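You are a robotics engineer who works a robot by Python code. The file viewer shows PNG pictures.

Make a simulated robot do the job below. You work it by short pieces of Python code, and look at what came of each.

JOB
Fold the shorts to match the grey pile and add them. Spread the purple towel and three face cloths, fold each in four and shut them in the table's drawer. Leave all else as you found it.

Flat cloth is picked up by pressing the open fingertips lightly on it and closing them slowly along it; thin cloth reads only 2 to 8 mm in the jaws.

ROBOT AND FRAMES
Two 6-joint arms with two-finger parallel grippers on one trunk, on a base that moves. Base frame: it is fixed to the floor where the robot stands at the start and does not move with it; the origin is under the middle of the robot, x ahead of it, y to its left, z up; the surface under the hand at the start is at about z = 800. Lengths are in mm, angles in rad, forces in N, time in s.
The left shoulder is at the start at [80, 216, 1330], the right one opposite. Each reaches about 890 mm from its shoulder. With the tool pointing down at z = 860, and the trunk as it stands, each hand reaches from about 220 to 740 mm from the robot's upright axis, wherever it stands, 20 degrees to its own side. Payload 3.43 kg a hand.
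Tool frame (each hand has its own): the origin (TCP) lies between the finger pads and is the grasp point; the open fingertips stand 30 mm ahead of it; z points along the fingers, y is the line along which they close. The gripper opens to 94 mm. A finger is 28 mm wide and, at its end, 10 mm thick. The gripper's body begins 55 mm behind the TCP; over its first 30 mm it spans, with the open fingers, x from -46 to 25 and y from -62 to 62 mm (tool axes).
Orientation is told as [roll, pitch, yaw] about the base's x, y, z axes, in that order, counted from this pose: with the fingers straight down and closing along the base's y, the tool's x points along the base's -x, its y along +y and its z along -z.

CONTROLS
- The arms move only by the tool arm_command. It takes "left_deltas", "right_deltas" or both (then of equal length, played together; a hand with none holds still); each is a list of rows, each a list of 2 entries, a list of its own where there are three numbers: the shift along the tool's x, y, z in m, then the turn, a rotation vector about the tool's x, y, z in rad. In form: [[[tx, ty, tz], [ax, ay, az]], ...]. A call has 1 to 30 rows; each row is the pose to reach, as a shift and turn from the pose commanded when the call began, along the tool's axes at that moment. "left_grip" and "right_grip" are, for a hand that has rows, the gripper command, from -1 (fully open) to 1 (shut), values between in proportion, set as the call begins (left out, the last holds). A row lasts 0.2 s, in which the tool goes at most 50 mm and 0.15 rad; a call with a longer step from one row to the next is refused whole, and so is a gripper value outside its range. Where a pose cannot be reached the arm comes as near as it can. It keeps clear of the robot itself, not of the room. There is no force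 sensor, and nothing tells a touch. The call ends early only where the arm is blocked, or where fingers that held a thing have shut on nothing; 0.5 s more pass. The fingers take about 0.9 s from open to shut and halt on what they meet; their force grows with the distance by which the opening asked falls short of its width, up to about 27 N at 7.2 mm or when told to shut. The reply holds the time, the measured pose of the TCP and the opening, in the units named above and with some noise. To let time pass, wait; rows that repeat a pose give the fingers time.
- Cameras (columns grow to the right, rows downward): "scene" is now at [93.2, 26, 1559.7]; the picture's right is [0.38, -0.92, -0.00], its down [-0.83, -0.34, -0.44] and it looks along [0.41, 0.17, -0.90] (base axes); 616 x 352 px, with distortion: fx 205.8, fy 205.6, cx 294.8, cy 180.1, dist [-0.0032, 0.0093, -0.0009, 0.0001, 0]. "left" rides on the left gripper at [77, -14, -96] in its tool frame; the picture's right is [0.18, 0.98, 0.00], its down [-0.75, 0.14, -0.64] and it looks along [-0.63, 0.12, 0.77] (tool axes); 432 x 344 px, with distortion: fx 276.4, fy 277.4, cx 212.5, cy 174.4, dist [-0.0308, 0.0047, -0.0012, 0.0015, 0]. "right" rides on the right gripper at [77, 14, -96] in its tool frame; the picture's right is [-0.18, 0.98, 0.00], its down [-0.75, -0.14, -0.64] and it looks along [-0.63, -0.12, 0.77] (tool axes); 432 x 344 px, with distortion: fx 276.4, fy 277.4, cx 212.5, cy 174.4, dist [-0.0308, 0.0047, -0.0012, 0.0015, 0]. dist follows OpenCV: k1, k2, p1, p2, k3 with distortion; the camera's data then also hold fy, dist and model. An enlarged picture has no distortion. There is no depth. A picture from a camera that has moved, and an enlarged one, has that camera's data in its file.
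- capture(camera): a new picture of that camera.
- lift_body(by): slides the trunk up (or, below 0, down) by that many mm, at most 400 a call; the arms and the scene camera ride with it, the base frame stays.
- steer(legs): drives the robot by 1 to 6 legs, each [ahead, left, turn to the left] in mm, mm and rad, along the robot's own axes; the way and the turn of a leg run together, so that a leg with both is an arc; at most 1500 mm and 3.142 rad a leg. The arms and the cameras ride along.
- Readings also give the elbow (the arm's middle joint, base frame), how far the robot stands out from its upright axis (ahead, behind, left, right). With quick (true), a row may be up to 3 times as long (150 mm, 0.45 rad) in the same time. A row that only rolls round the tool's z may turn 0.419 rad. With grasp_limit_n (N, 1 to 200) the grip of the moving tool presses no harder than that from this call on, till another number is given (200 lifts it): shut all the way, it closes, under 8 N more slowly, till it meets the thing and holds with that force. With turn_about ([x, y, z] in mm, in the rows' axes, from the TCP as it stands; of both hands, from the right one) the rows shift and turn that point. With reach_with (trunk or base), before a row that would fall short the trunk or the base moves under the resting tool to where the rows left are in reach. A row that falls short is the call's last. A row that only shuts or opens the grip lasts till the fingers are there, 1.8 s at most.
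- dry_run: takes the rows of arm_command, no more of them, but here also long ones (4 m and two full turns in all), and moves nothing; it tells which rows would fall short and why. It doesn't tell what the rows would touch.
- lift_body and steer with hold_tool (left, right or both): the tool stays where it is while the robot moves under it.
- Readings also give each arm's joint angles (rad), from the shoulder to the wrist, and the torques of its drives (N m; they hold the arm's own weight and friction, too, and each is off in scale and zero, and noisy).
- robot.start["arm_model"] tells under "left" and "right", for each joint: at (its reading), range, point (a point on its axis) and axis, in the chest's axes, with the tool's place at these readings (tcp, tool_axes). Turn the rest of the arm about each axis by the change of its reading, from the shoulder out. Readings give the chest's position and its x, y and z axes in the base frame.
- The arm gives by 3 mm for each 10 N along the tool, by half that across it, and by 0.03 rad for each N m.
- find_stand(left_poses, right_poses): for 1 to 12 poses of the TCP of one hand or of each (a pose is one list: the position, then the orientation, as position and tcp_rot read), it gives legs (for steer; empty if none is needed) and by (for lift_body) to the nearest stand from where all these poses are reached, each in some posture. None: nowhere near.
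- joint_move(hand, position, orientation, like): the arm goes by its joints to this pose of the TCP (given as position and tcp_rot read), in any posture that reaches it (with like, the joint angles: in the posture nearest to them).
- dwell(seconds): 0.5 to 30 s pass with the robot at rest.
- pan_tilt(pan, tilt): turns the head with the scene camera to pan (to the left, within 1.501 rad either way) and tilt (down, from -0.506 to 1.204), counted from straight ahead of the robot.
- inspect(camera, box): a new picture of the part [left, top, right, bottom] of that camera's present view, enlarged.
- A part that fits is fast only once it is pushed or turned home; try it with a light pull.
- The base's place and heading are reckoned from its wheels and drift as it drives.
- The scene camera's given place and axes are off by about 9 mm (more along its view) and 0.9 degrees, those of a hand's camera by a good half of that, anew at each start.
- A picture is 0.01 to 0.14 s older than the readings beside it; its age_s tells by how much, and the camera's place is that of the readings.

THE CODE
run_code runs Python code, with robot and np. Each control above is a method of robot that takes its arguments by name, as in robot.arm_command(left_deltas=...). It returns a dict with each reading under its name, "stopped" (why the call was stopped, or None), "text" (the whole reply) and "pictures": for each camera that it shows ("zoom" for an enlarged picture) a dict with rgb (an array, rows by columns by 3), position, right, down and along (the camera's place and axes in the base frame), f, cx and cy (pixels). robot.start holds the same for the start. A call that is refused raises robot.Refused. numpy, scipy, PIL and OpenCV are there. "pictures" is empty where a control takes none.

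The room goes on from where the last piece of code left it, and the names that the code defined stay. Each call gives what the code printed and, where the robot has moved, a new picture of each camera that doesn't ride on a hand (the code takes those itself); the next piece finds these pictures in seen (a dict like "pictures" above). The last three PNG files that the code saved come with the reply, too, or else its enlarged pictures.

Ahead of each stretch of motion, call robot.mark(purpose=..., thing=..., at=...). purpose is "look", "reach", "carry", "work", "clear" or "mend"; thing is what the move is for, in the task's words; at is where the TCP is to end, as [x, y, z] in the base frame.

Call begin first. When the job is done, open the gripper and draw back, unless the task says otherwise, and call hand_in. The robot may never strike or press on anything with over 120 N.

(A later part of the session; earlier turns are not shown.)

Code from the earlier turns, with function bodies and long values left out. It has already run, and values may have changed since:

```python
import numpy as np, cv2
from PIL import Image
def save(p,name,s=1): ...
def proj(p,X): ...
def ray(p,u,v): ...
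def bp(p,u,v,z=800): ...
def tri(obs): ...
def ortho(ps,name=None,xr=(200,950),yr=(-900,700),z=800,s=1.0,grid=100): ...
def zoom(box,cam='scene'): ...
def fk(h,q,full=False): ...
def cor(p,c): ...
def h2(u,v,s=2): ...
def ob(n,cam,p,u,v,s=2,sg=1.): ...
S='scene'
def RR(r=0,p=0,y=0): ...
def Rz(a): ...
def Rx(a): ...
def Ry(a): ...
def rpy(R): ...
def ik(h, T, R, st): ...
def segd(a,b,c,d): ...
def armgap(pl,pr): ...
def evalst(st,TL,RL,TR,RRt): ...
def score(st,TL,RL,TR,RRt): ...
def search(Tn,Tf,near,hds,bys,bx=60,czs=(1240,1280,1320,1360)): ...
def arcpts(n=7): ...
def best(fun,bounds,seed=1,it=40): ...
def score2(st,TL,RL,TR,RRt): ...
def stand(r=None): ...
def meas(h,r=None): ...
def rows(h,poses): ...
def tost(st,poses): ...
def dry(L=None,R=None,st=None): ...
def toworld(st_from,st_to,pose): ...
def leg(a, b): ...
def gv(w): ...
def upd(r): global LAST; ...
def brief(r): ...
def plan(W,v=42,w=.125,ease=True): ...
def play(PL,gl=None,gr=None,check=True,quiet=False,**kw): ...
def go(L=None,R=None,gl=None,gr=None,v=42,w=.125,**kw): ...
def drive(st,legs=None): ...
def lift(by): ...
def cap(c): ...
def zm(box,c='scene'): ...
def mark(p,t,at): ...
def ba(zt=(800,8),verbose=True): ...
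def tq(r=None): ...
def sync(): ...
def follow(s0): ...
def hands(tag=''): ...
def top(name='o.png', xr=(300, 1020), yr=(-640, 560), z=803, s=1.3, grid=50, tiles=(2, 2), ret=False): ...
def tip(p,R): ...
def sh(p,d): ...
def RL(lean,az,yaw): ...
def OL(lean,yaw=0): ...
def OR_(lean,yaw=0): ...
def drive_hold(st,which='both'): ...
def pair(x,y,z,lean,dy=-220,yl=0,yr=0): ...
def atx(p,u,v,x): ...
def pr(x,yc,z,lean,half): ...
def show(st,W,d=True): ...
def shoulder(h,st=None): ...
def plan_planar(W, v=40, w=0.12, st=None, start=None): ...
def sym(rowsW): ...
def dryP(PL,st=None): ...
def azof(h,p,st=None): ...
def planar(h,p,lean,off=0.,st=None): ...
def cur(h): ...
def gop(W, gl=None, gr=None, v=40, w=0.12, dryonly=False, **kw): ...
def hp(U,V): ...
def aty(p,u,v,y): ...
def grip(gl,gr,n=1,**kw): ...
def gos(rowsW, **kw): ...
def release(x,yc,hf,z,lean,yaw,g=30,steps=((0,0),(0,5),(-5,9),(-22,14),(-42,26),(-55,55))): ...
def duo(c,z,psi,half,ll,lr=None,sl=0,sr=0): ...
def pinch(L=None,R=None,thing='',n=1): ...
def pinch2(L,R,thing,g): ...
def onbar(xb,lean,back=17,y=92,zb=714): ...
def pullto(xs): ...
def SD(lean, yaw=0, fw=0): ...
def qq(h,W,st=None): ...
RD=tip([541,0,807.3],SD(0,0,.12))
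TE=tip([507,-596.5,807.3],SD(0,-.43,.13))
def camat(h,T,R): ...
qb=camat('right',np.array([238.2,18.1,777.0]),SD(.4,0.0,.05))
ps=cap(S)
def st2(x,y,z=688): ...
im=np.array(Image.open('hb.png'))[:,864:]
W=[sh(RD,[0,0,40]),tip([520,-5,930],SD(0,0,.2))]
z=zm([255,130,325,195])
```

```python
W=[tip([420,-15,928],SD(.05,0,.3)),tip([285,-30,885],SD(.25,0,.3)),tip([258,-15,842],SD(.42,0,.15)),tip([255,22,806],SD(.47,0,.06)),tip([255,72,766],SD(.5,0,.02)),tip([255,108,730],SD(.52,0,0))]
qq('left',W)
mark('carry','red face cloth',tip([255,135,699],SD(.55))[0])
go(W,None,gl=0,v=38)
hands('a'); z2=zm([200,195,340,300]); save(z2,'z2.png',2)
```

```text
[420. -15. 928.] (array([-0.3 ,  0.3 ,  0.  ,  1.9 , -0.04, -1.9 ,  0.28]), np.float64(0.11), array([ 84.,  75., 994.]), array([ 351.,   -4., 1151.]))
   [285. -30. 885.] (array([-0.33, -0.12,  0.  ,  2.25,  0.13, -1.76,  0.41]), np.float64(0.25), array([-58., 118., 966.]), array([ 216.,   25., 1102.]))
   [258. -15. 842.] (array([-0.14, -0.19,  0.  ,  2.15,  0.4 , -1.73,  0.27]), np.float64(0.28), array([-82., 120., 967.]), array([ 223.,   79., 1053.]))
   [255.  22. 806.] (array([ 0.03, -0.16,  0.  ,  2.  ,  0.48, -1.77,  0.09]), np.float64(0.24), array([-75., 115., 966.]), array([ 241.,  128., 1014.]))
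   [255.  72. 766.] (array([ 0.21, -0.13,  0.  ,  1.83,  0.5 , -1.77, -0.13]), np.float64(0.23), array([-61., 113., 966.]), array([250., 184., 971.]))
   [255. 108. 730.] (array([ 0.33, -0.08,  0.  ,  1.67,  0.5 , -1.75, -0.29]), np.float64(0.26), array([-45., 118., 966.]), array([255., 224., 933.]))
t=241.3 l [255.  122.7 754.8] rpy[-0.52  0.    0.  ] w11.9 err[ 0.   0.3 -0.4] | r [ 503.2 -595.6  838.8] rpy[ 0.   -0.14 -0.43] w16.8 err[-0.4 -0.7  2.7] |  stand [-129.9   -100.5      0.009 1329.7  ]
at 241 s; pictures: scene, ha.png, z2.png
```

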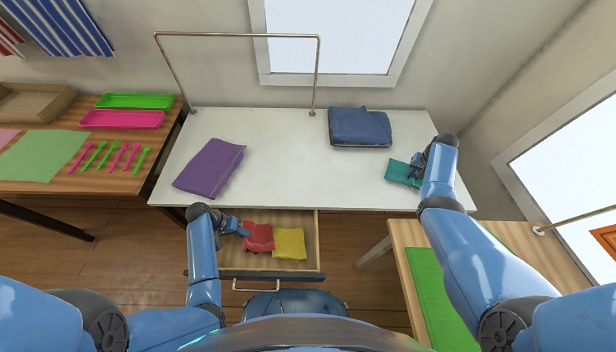

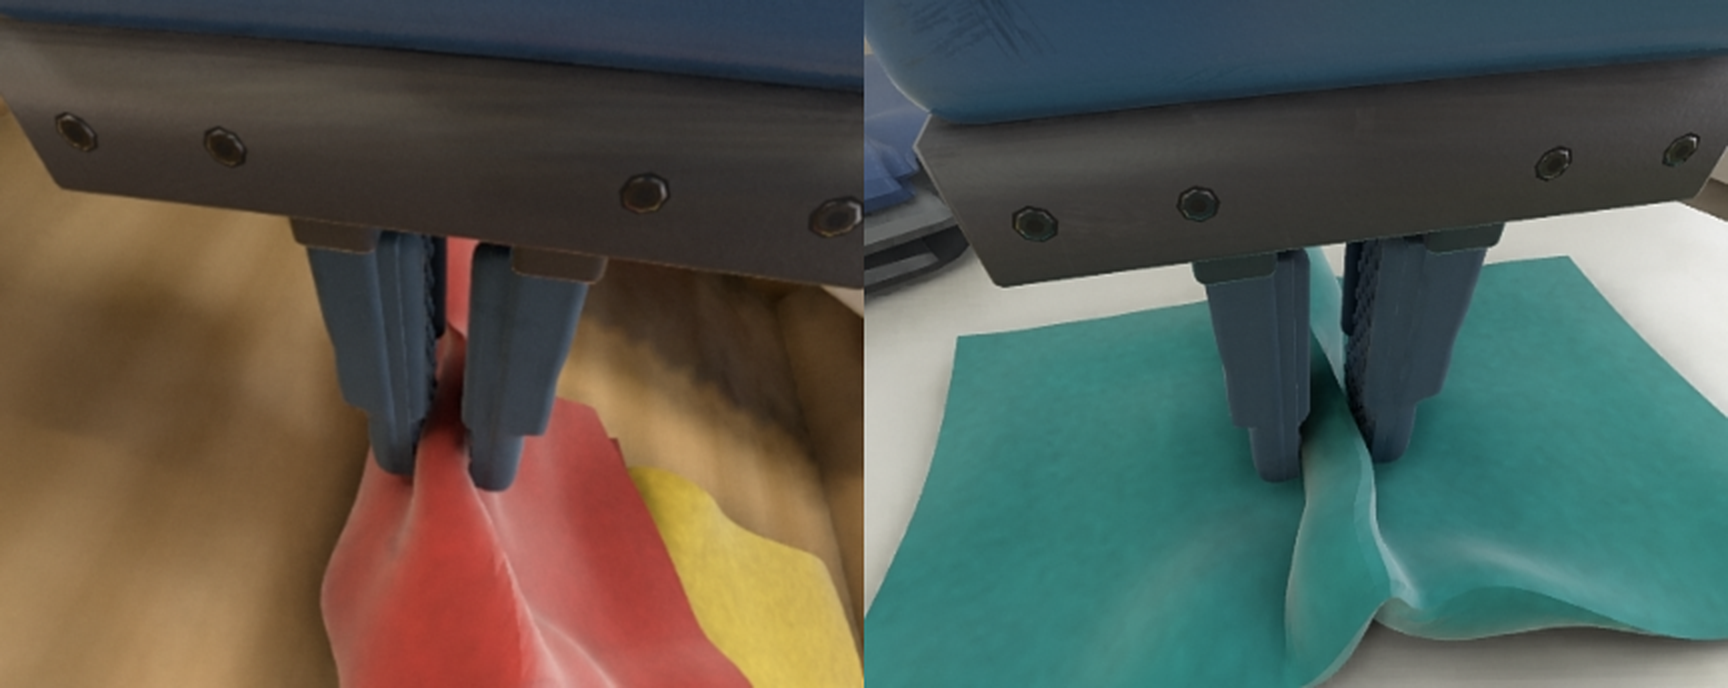

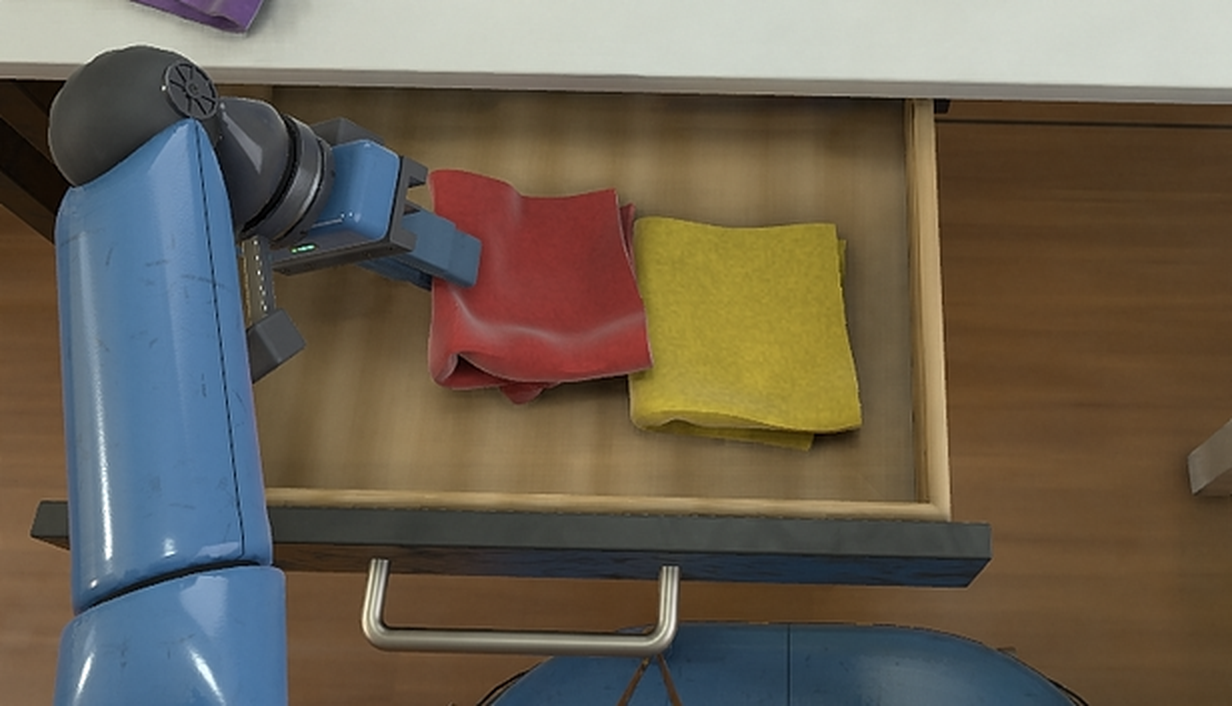

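```python
z2=zm([235,212,290,262]); save(z2,'z2.png',2)
top('o.png',xr=(80,420),yr=(-60,340),z=757,s=2.5,tiles=(1,1))
```

```text
at 241 s; pictures: z2.png, o.png
```

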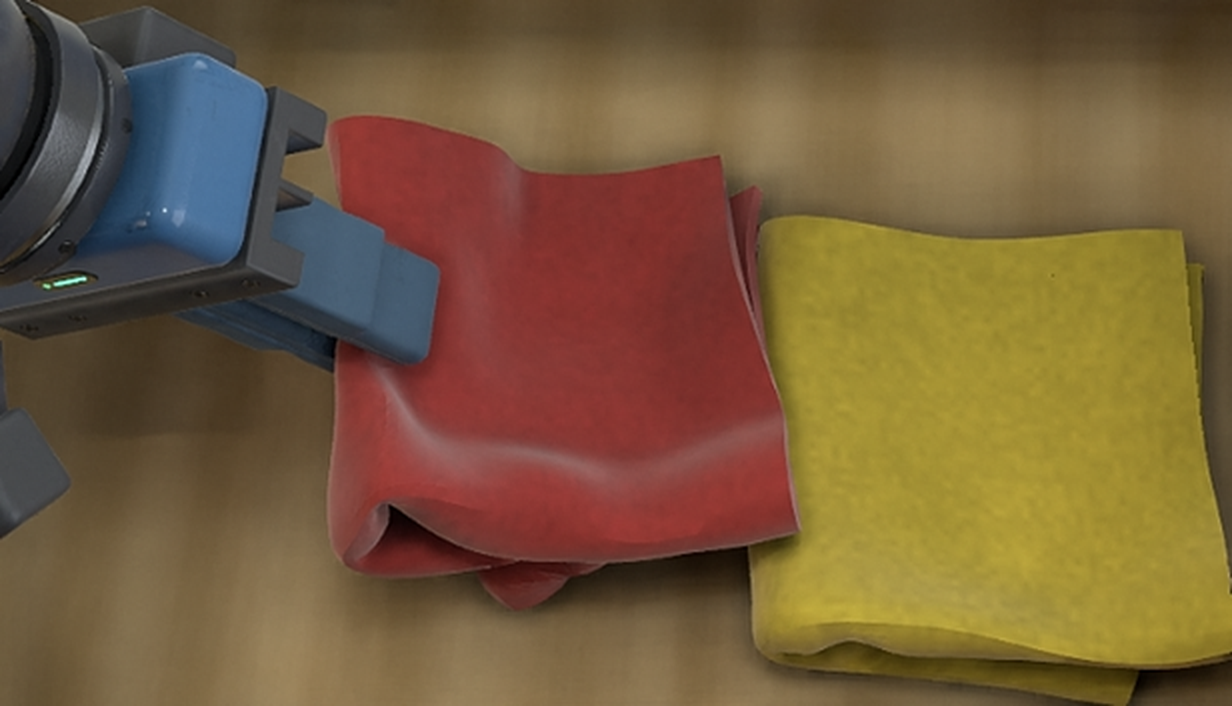

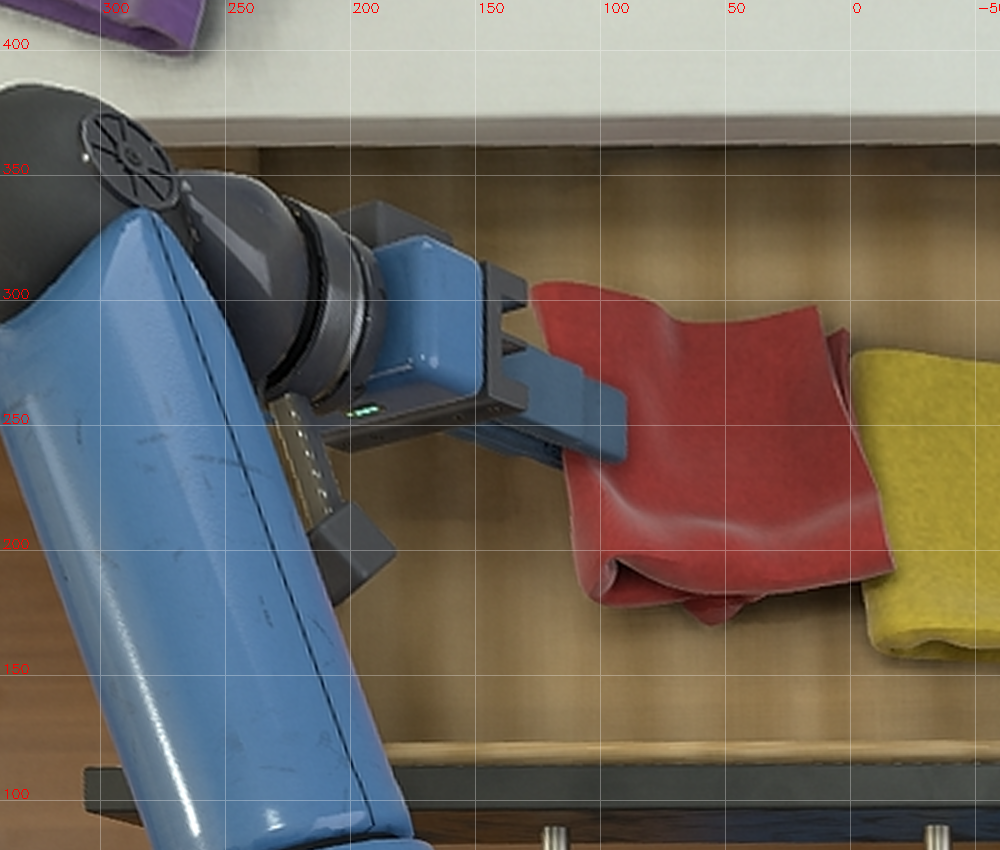

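```python
W=[tip([255,130,752],SD(.58,0,0)),tip([255,152,758],SD(.58,0,0))]
mark('mend','red face cloth',W[-1][0])
go(W,None,gl=0,v=25)
hands('a'); z2=zm([225,212,290,262]); save(z2,'z2.png',2)
```

```text
t=242.7 l [254.5 168.3 781.3] rpy[-0.58  0.    0.  ] w11.9 err[-0.5  0.4 -1. ] | r [ 503.2 -595.6  838.8] rpy[ 0.   -0.14 -0.43] w16.8 err[-0.4 -0.7  2.7] |  stand [-129.9   -100.5      0.009 1329.7  ]
at 243 s; pictures: scene, ha.png, z2.png
```

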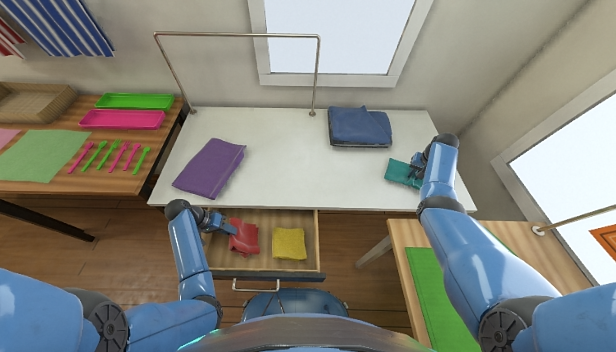

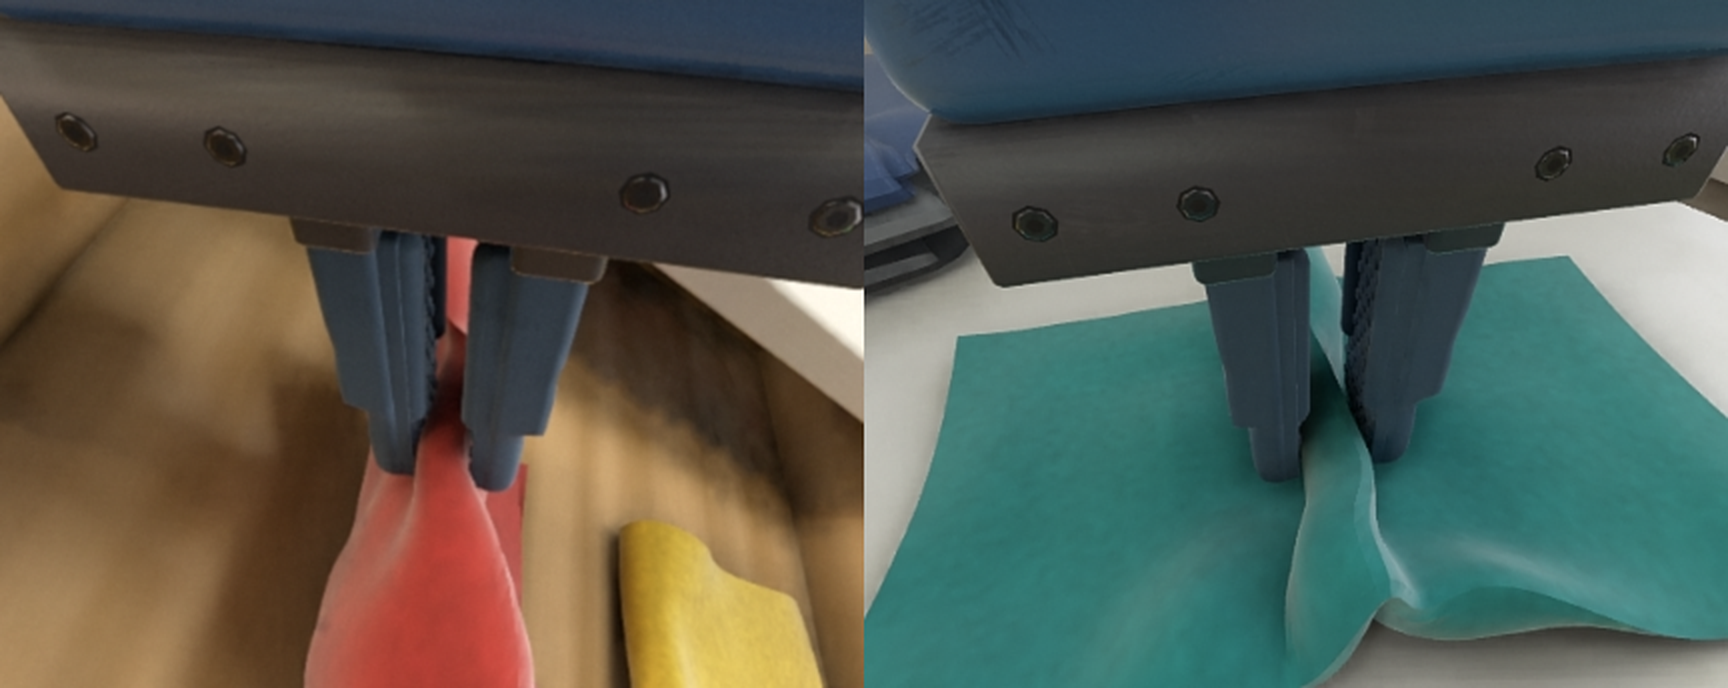

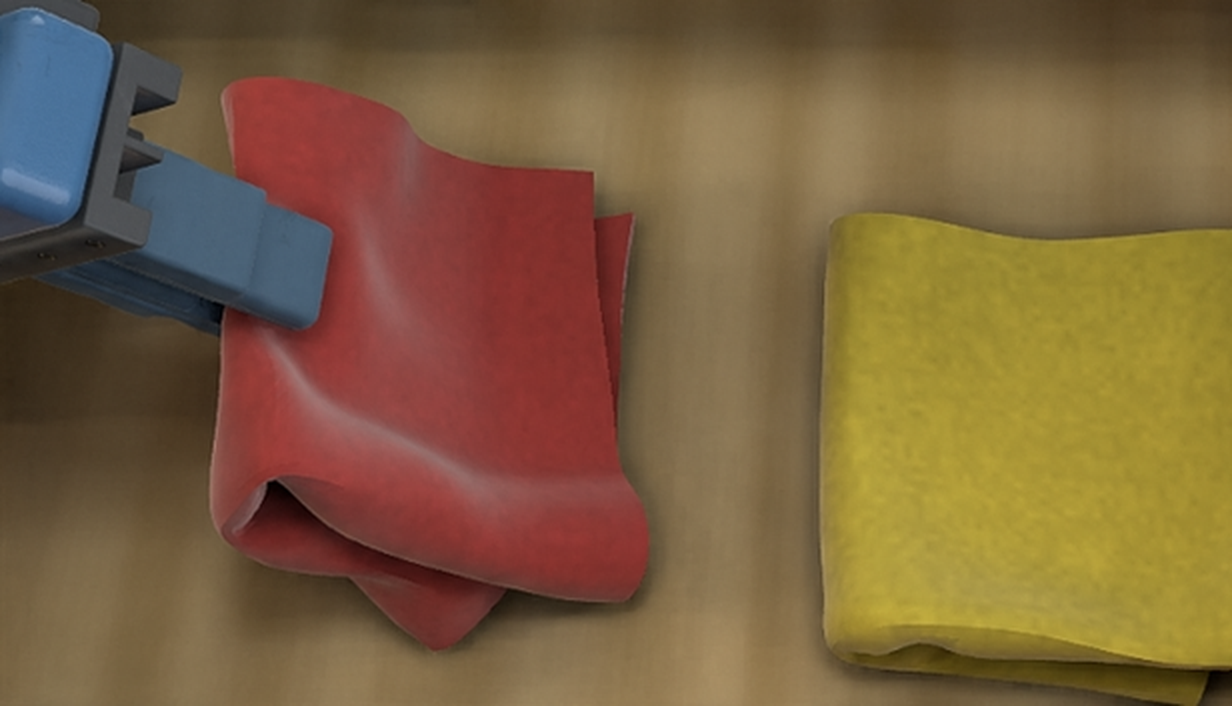

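```python
W=[tip([252,178,742],SD(.52,0,0)),tip([247,198,718],SD(.36,0,0)),tip([245,207,701],SD(.24,0,0))]
mark('carry','red face cloth',W[-1][0])
go(W,None,gl=0,v=22)
tq()
hands('a'); z2=zm([215,212,290,262]); save(z2,'z2.png',2)
```

```text
t=244.0 l [245.  213.9 728.4] rpy[-0.24  0.   -0.  ] w12.0 err[ 0.   0.  -0.8] | r [ 503.2 -595.6  838.7] rpy[ 0.   -0.14 -0.43] w16.8 err[-0.4 -0.7  2.6] |  stand [-129.9   -100.5      0.009 1329.7  ] 
tq L [-0.3, 7.13, -0.19, 7.41, 0.2, -0.26, 0.05] R [0.45, 16.83, 0.33, 5.82, -0.04, 0.11, -0.18]
at 244 s; pictures: scene, ha.png, z2.png
```

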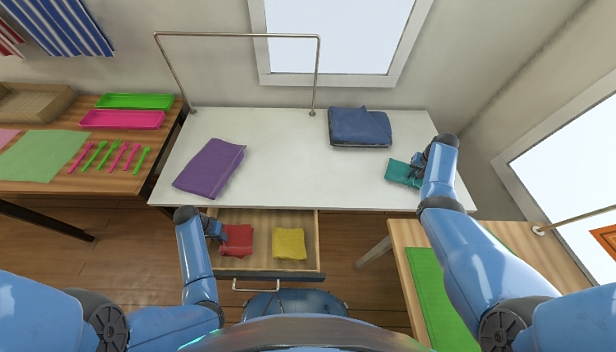

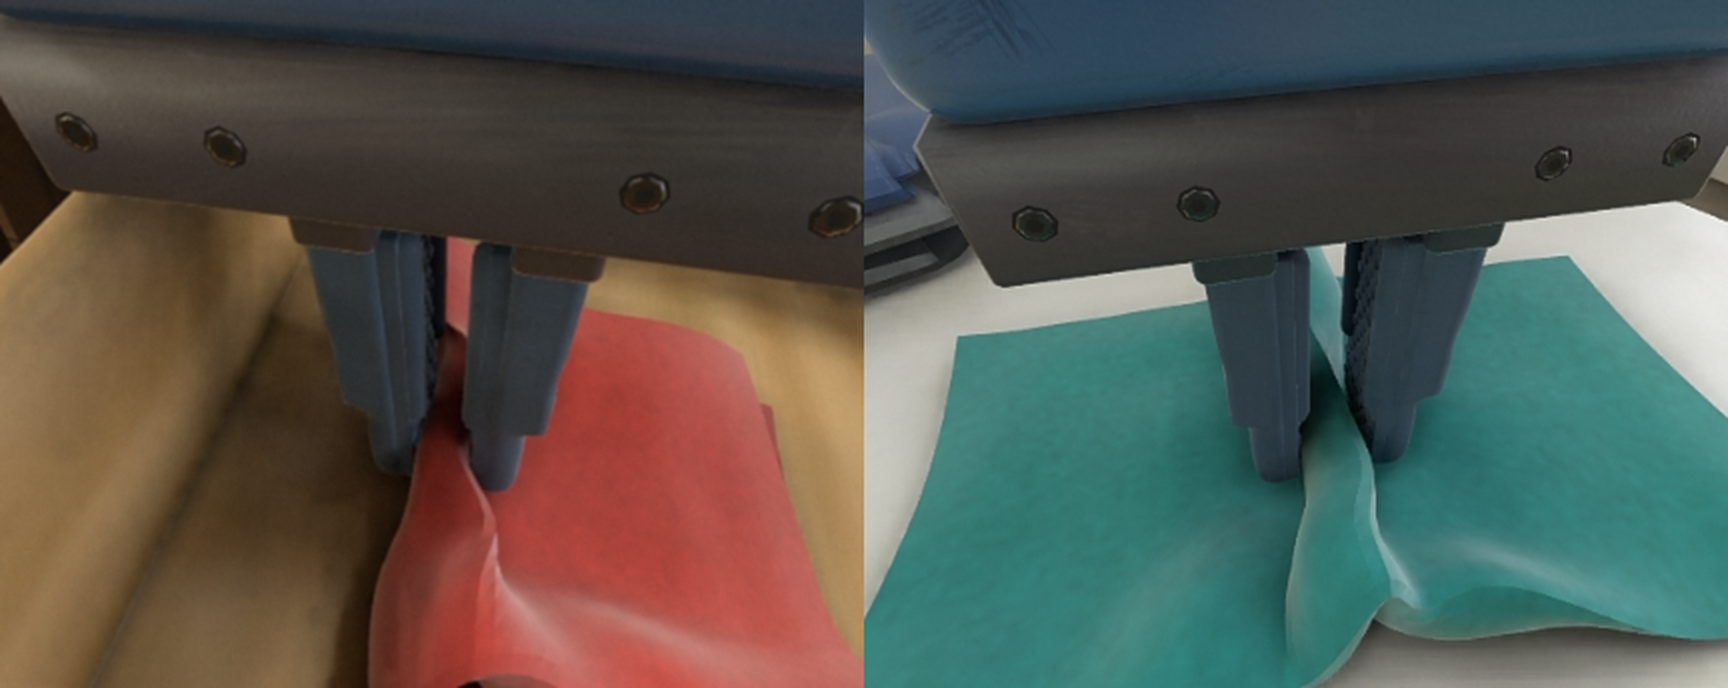

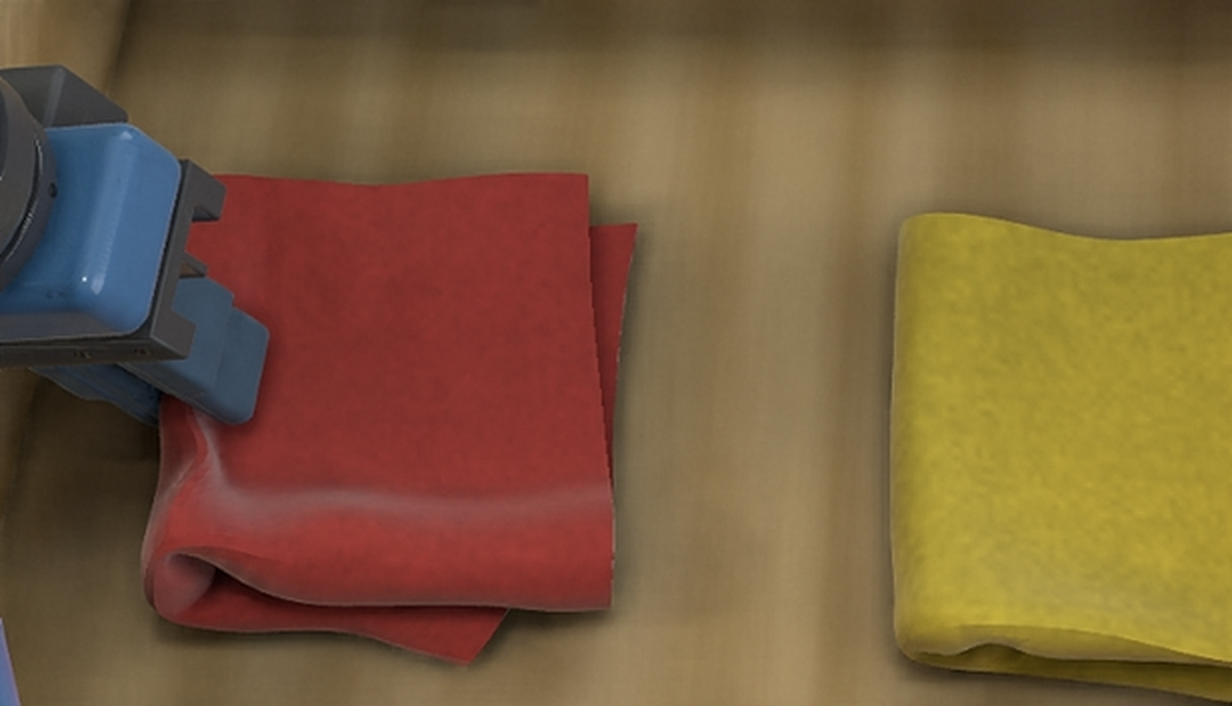

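```python
mark('clear','red face cloth',[225,200,790])
grip(28,None,n=1)
go([tip([245,213,722],SD(.2,0,0)),tip([232,205,752],SD(.1,0,.0))],None,gl=28,v=30)
hands('a'); z2=zm([215,212,290,262]); save(z2,'z2.png',2)
top('o.png',xr=(80,420),yr=(-220,300),z=688,s=2.5,tiles=(1,2))
```

```text
t=244.8 l [244.8 214.4 728.2] rpy[-0.25  0.   -0.  ] w28.0 err[-0.2  0.5 -1. ] | r [ 503.2 -595.6  838.8] rpy[ 0.   -0.14 -0.43] w16.8 err[-0.4 -0.7  2.7] |  stand [-129.9   -100.5      0.009 1329.7  ] 
t=245.7 l [231.2 208.1 779.9] rpy[-0.1  0.   0. ] w28.0 err[-0.8  0.2 -1. ] | r [ 503.2 -595.6  838.8] rpy[ 0.   -0.14 -0.43] w16.8 err[-0.4 -0.7  2.7] |  stand [-130.3   -100.9      0.009 1329.6  ]
at 246 s; pictures: scene, ha.png, z2.png, o.png
```

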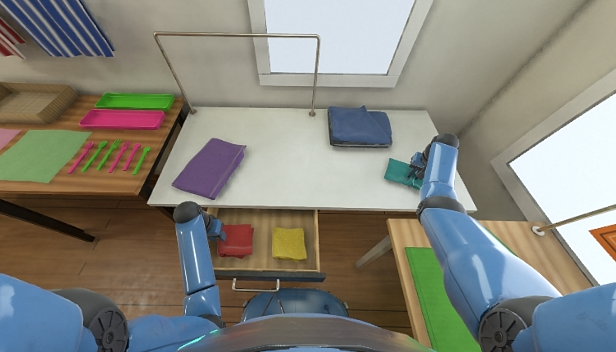

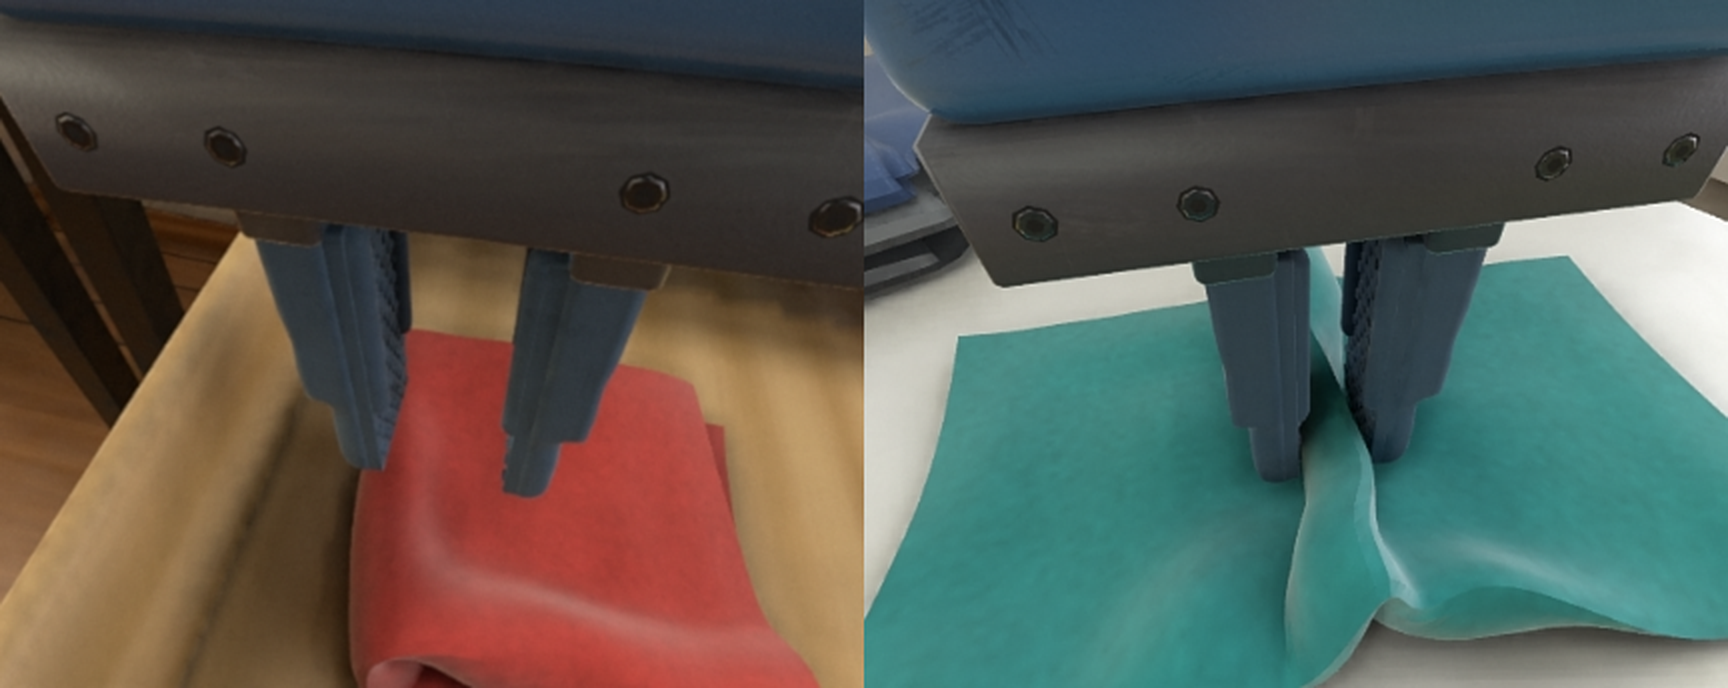

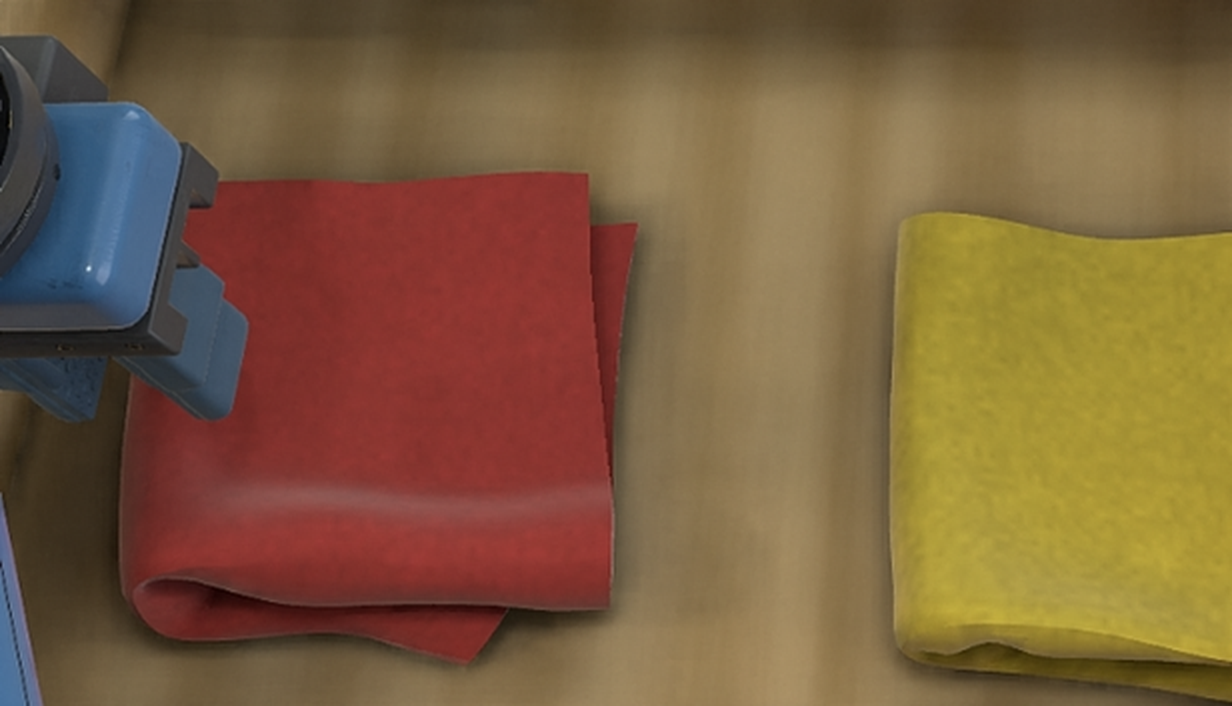

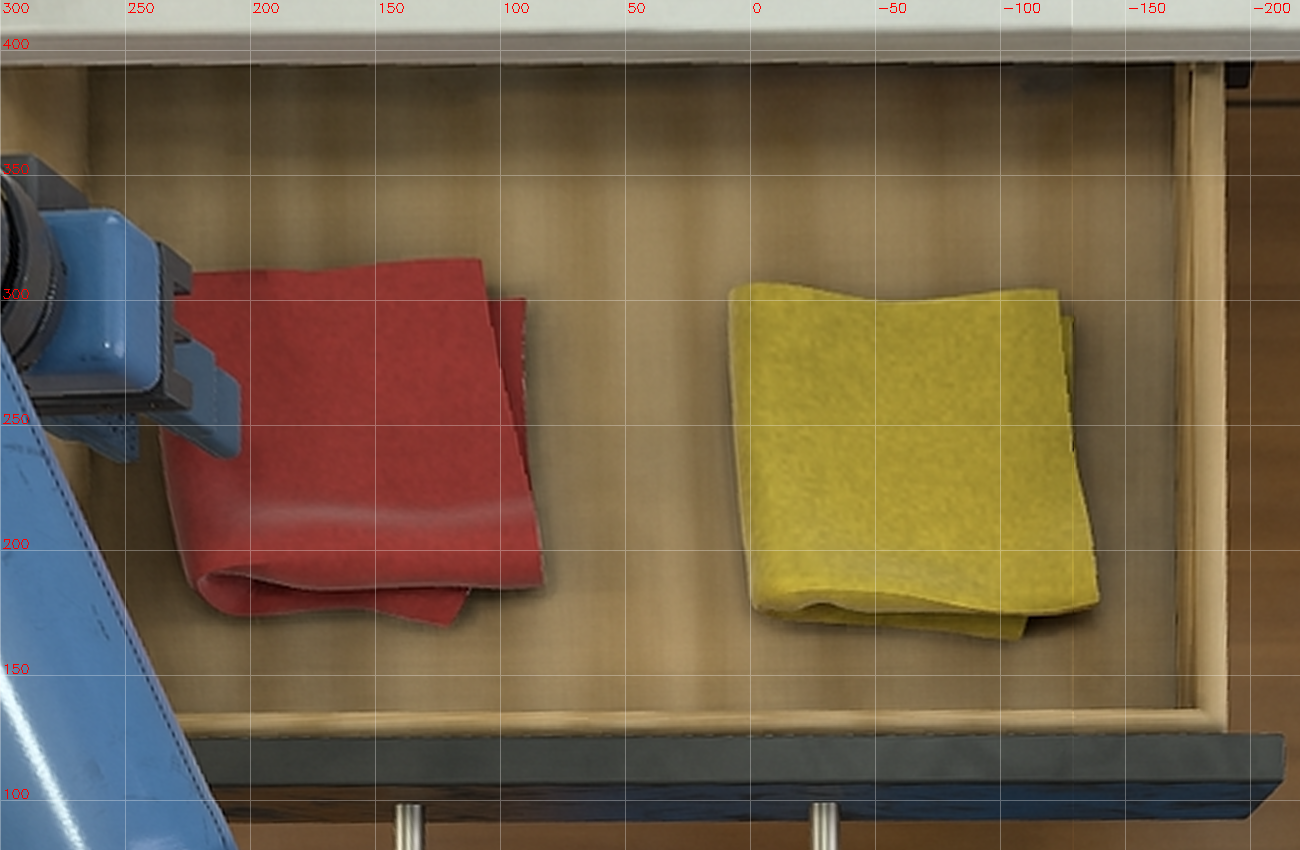

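```python
qa=camat('left',np.array([254.5,168.3,781.3]),SD(.58))
for U,V in ((795,510),(770,440),(600,355),(720,440)): print(bp(qa,*hp(U,V),675).round())
l=cap('left'); 
im=np.array(l['rgb'])[::-1,::-1].astype(float); im=(255*(im/255)**.55).astype(np.uint8); Image.fromarray(im).resize((1296,1032),Image.LANCZOS).save('z.png')
ortho([l],'o.png',xr=(150,600),yr=(-200,320),z=675,s=2,grid=50)
```

```text
[ 384. -176.  675.]
[ 434. -162.  675.]
[409.  16. 675.]
[403. -97. 675.]
at 246 s; pictures: z.png, o.png
```

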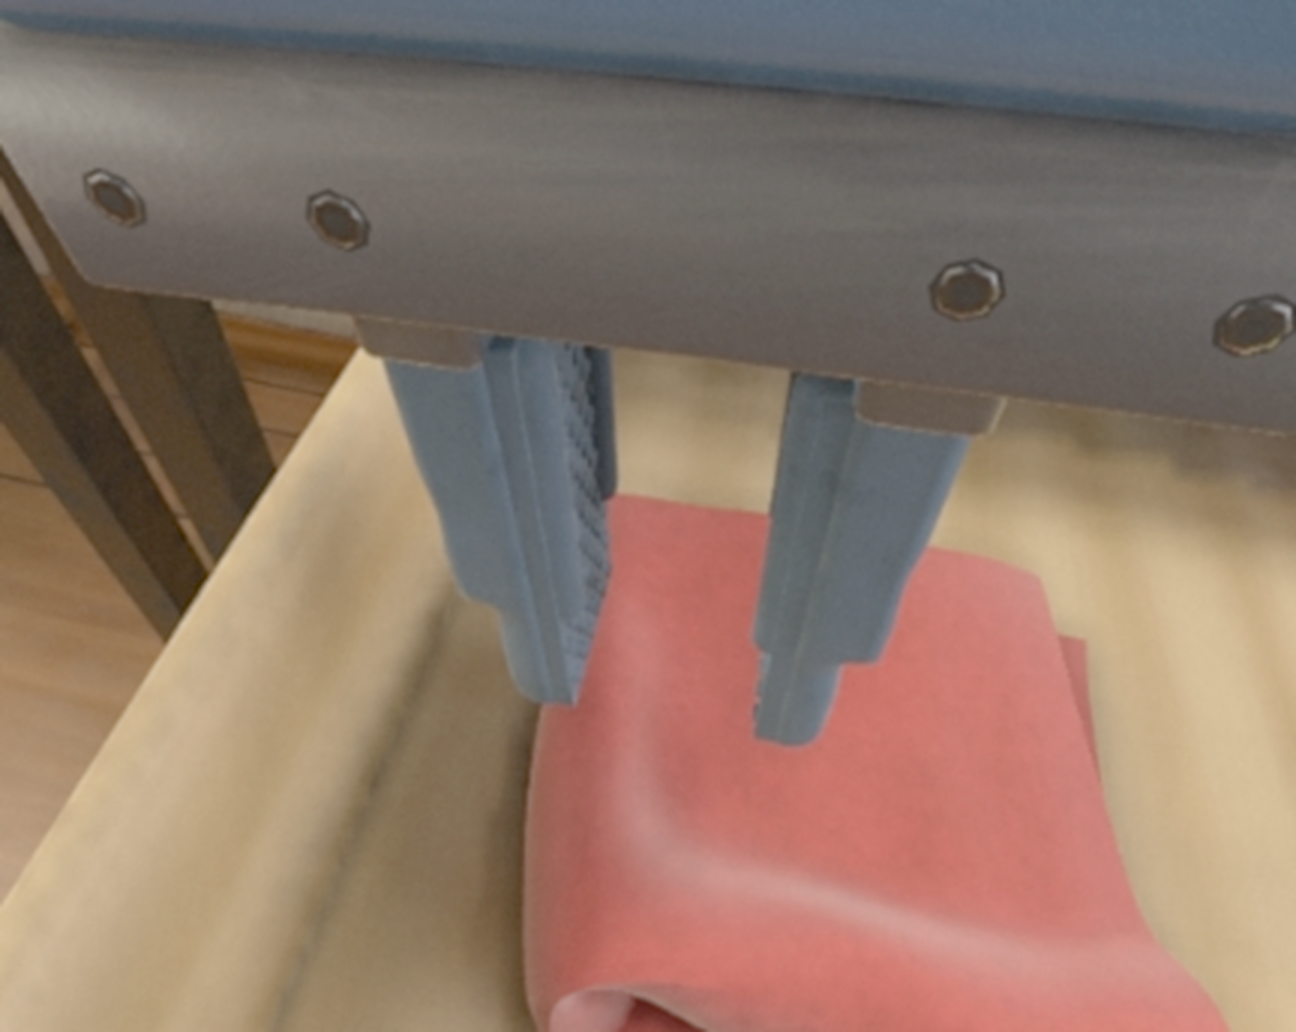

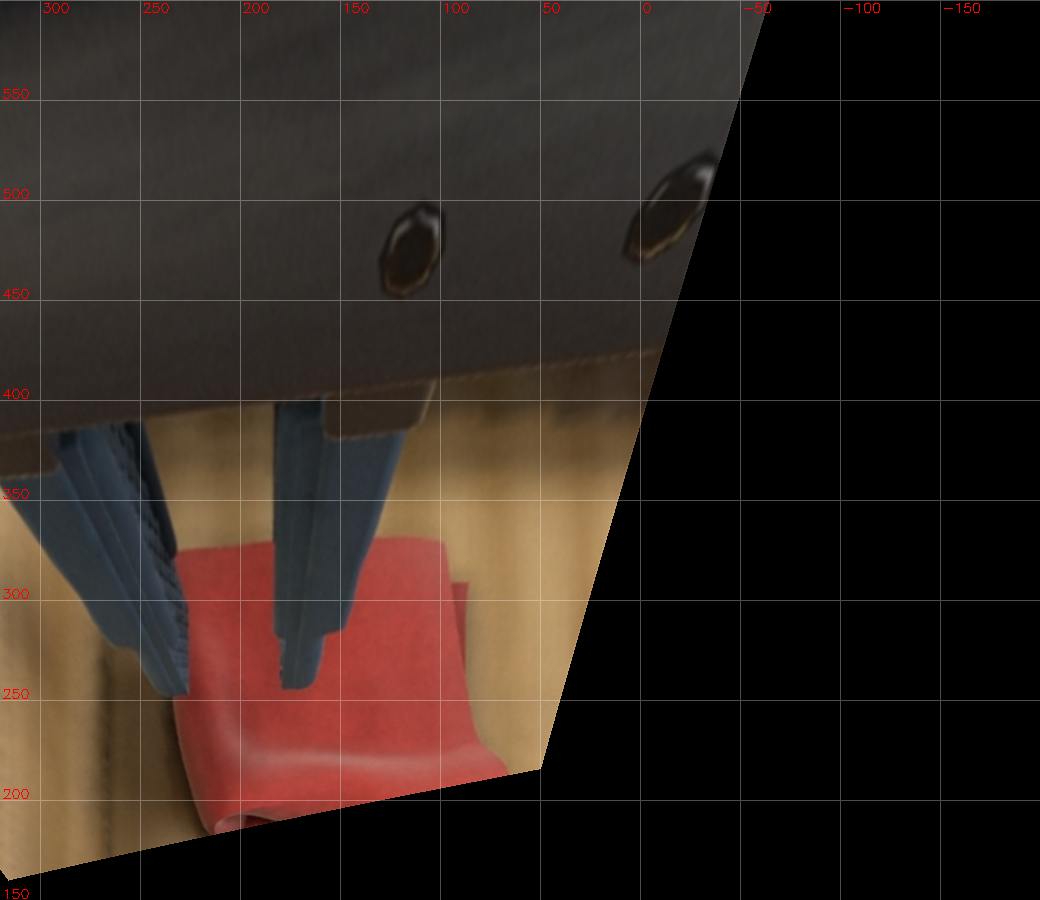

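```python
W1=[tip([185,180,738],SD(.03,0,.02)),tip([153,165,718],SD(0,0,.01)),tip([151,163,681],SD(0,0,0))]
W2=[tip([200,163,681],SD(0,0,.03)),tip([240,163,681.5],SD(0,0,.12)),tip([292,163,682.5],SD(0,0,.22))]
qq('left',W1+W2); print(dry(W1+W2)[:300])
```

```text
[185. 180. 738.] (array([ 0.29, -0.31,  0.  ,  1.99,  0.03, -1.67, -0.29]), np.float64(0.34), array([-125.,   93.,  973.]), array([180., 187., 972.]))
   [153. 165. 718.] (array([ 0.23, -0.41,  0.  ,  2.  ,  0.  , -1.58, -0.24]), np.float64(0.42), array([-159.,   90.,  982.]), array([151., 165., 952.]))
   [151. 163. 681.] (array([ 0.22, -0.39,  0.  ,  1.87,  0.  , -1.48, -0.23]), np.float64(0.53), array([-154.,   92.,  981.]), array([151., 163., 915.]))
   [200. 163. 681.] (array([ 0.18, -0.28,  0.  ,  1.79,  0.01, -1.48, -0.19]), np.float64(0.53), array([-116.,  103.,  971.]), array([193., 163., 915.]))
   [240. 163. 682.] (array([ 0.17, -0.23,  0.  ,  1.74,  0.02, -1.4 , -0.18]), np.float64(0.61), array([-98., 107., 968.]), array([212., 163., 914.]))
   [292. 163. 682.] (array([ 0.15, -0.15,  0.  ,  1.66,  0.04, -1.3 , -0.17]), np.float64(0.71), array([-70., 113., 966.]), array([241., 163., 911.]))
every row is in reach
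at 246 s; pictures: scene
```

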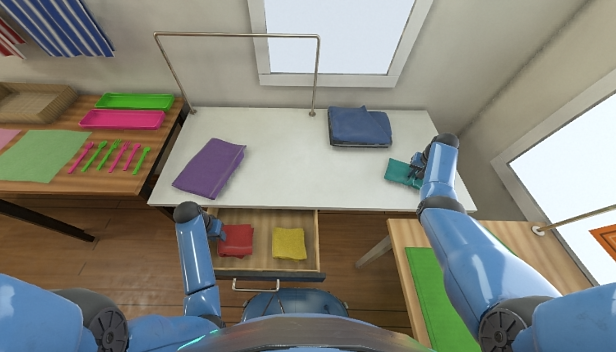

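```python
W1=[tip([185,180,742],SD(.03,0,.02)),tip([153,165,724],SD(0,0,.0)),tip([151,163,682],SD(0,0,0))]
mark('reach','red face cloth',W1[-1][0])
go(W1,None,gl=60,v=28)
tq()
hands('a'); z2=zm([205,205,290,285]); save(z2,'z2.png',2)
```

```text
t=247.3 l [150.7 163.  709.9] rpy[-0.    0.01  0.  ] w60.1 err[-0.3  0.  -1.1] | r [ 503.2 -595.6  838.8] rpy[ 0.   -0.14 -0.43] w16.8 err[-0.4 -0.7  2.7] |  stand [-130.    -100.5      0.009 1329.7  ] 
tq L [0.33, 1.81, -0.24, 7.64, 0.11, -0.21, -0.04] R [0.22, 17.27, 0.2, 5.68, -0.04, 0.18, -0.15]
at 247 s; pictures: scene, ha.png, z2.png
```

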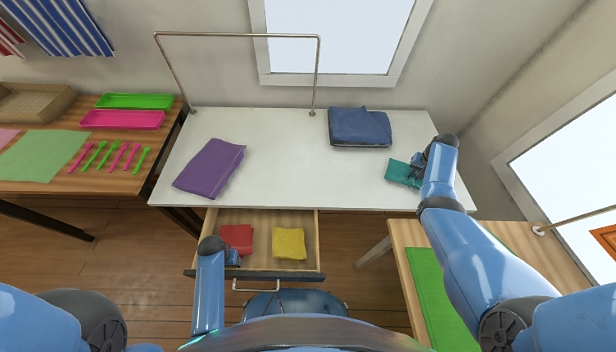

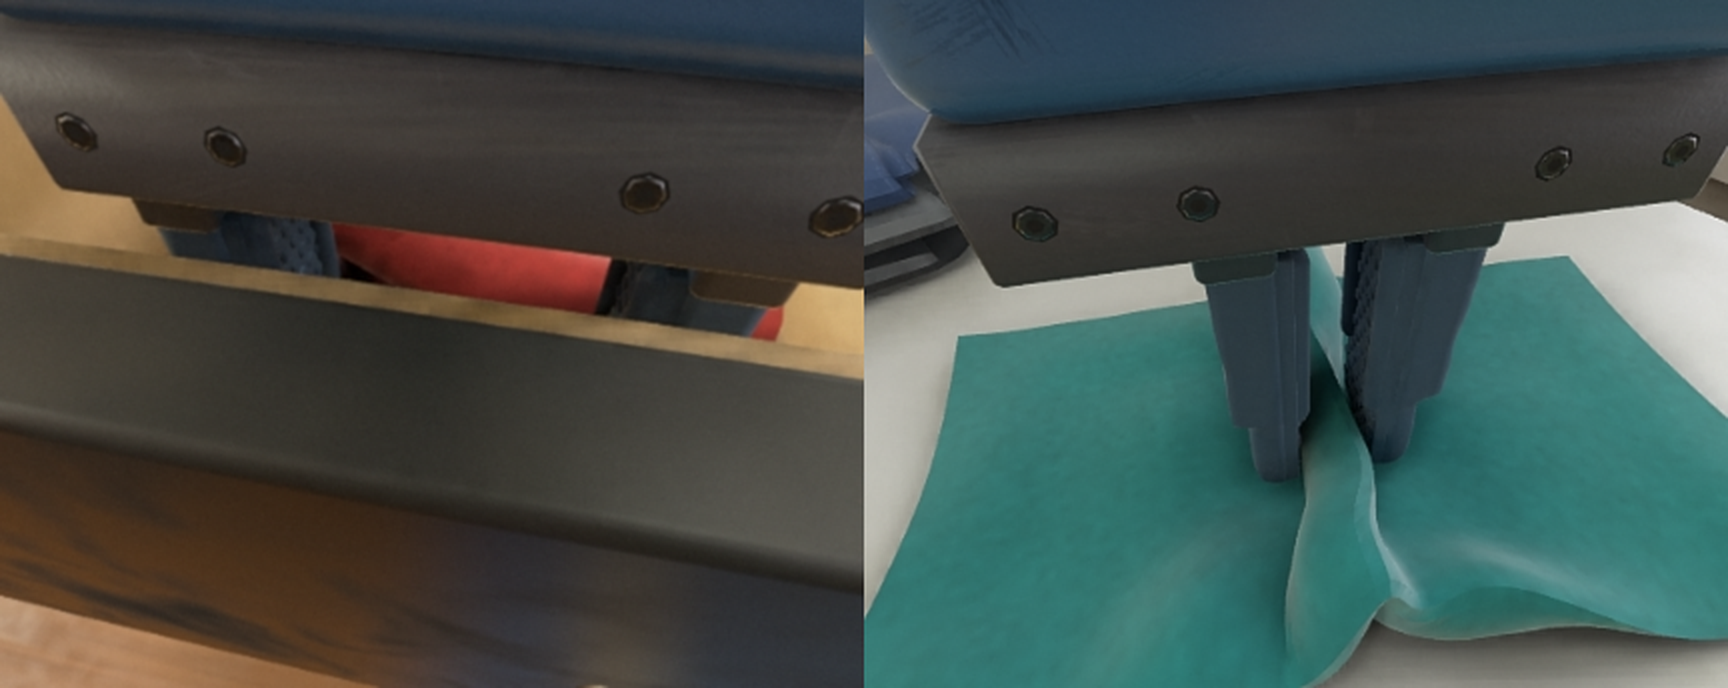

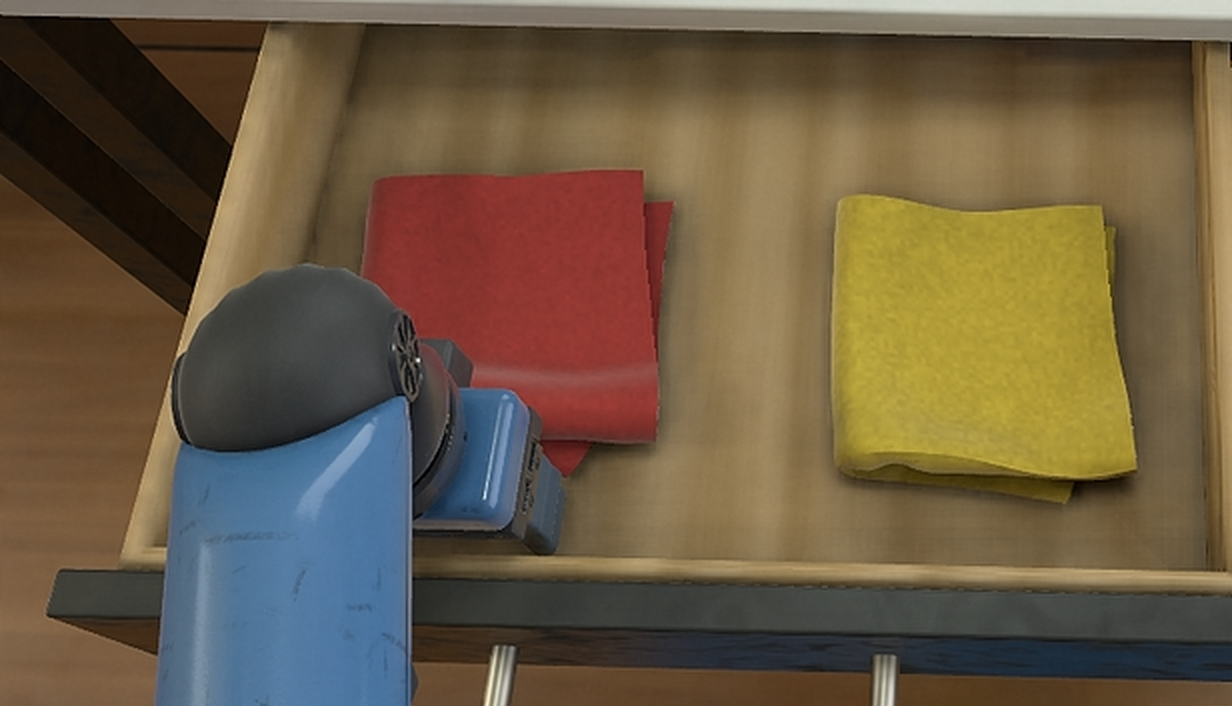

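```python
W2=[tip([162,163,680],SD(0,0,0)),tip([225,163,680.5],SD(0,0,.05))]
mark('carry','red face cloth',[286,163,710])
go(W2,None,gl=60,v=18)
tq()
hands('a'); z2=zm([205,205,290,285]); save(z2,'z2.png',2)
```

```text
t=248.9 l [223.4 163.3 708.1] rpy[-0.   -0.04  0.  ] w60.1 err[-0.2  0.3 -1.4] | r [ 503.2 -595.6  838.8] rpy[ 0.   -0.14 -0.43] w16.8 err[-0.4 -0.7  2.7] |  stand [-129.8   -100.4      0.009 1329.7  ] 
tq L [-0.03, 5.04, -0.27, 7.29, 0.07, -0.06, -0.02] R [0.45, 16.89, 0.56, 5.78, -0.11, 0.15, -0.24]
at 249 s; pictures: scene, ha.png, z2.png
```

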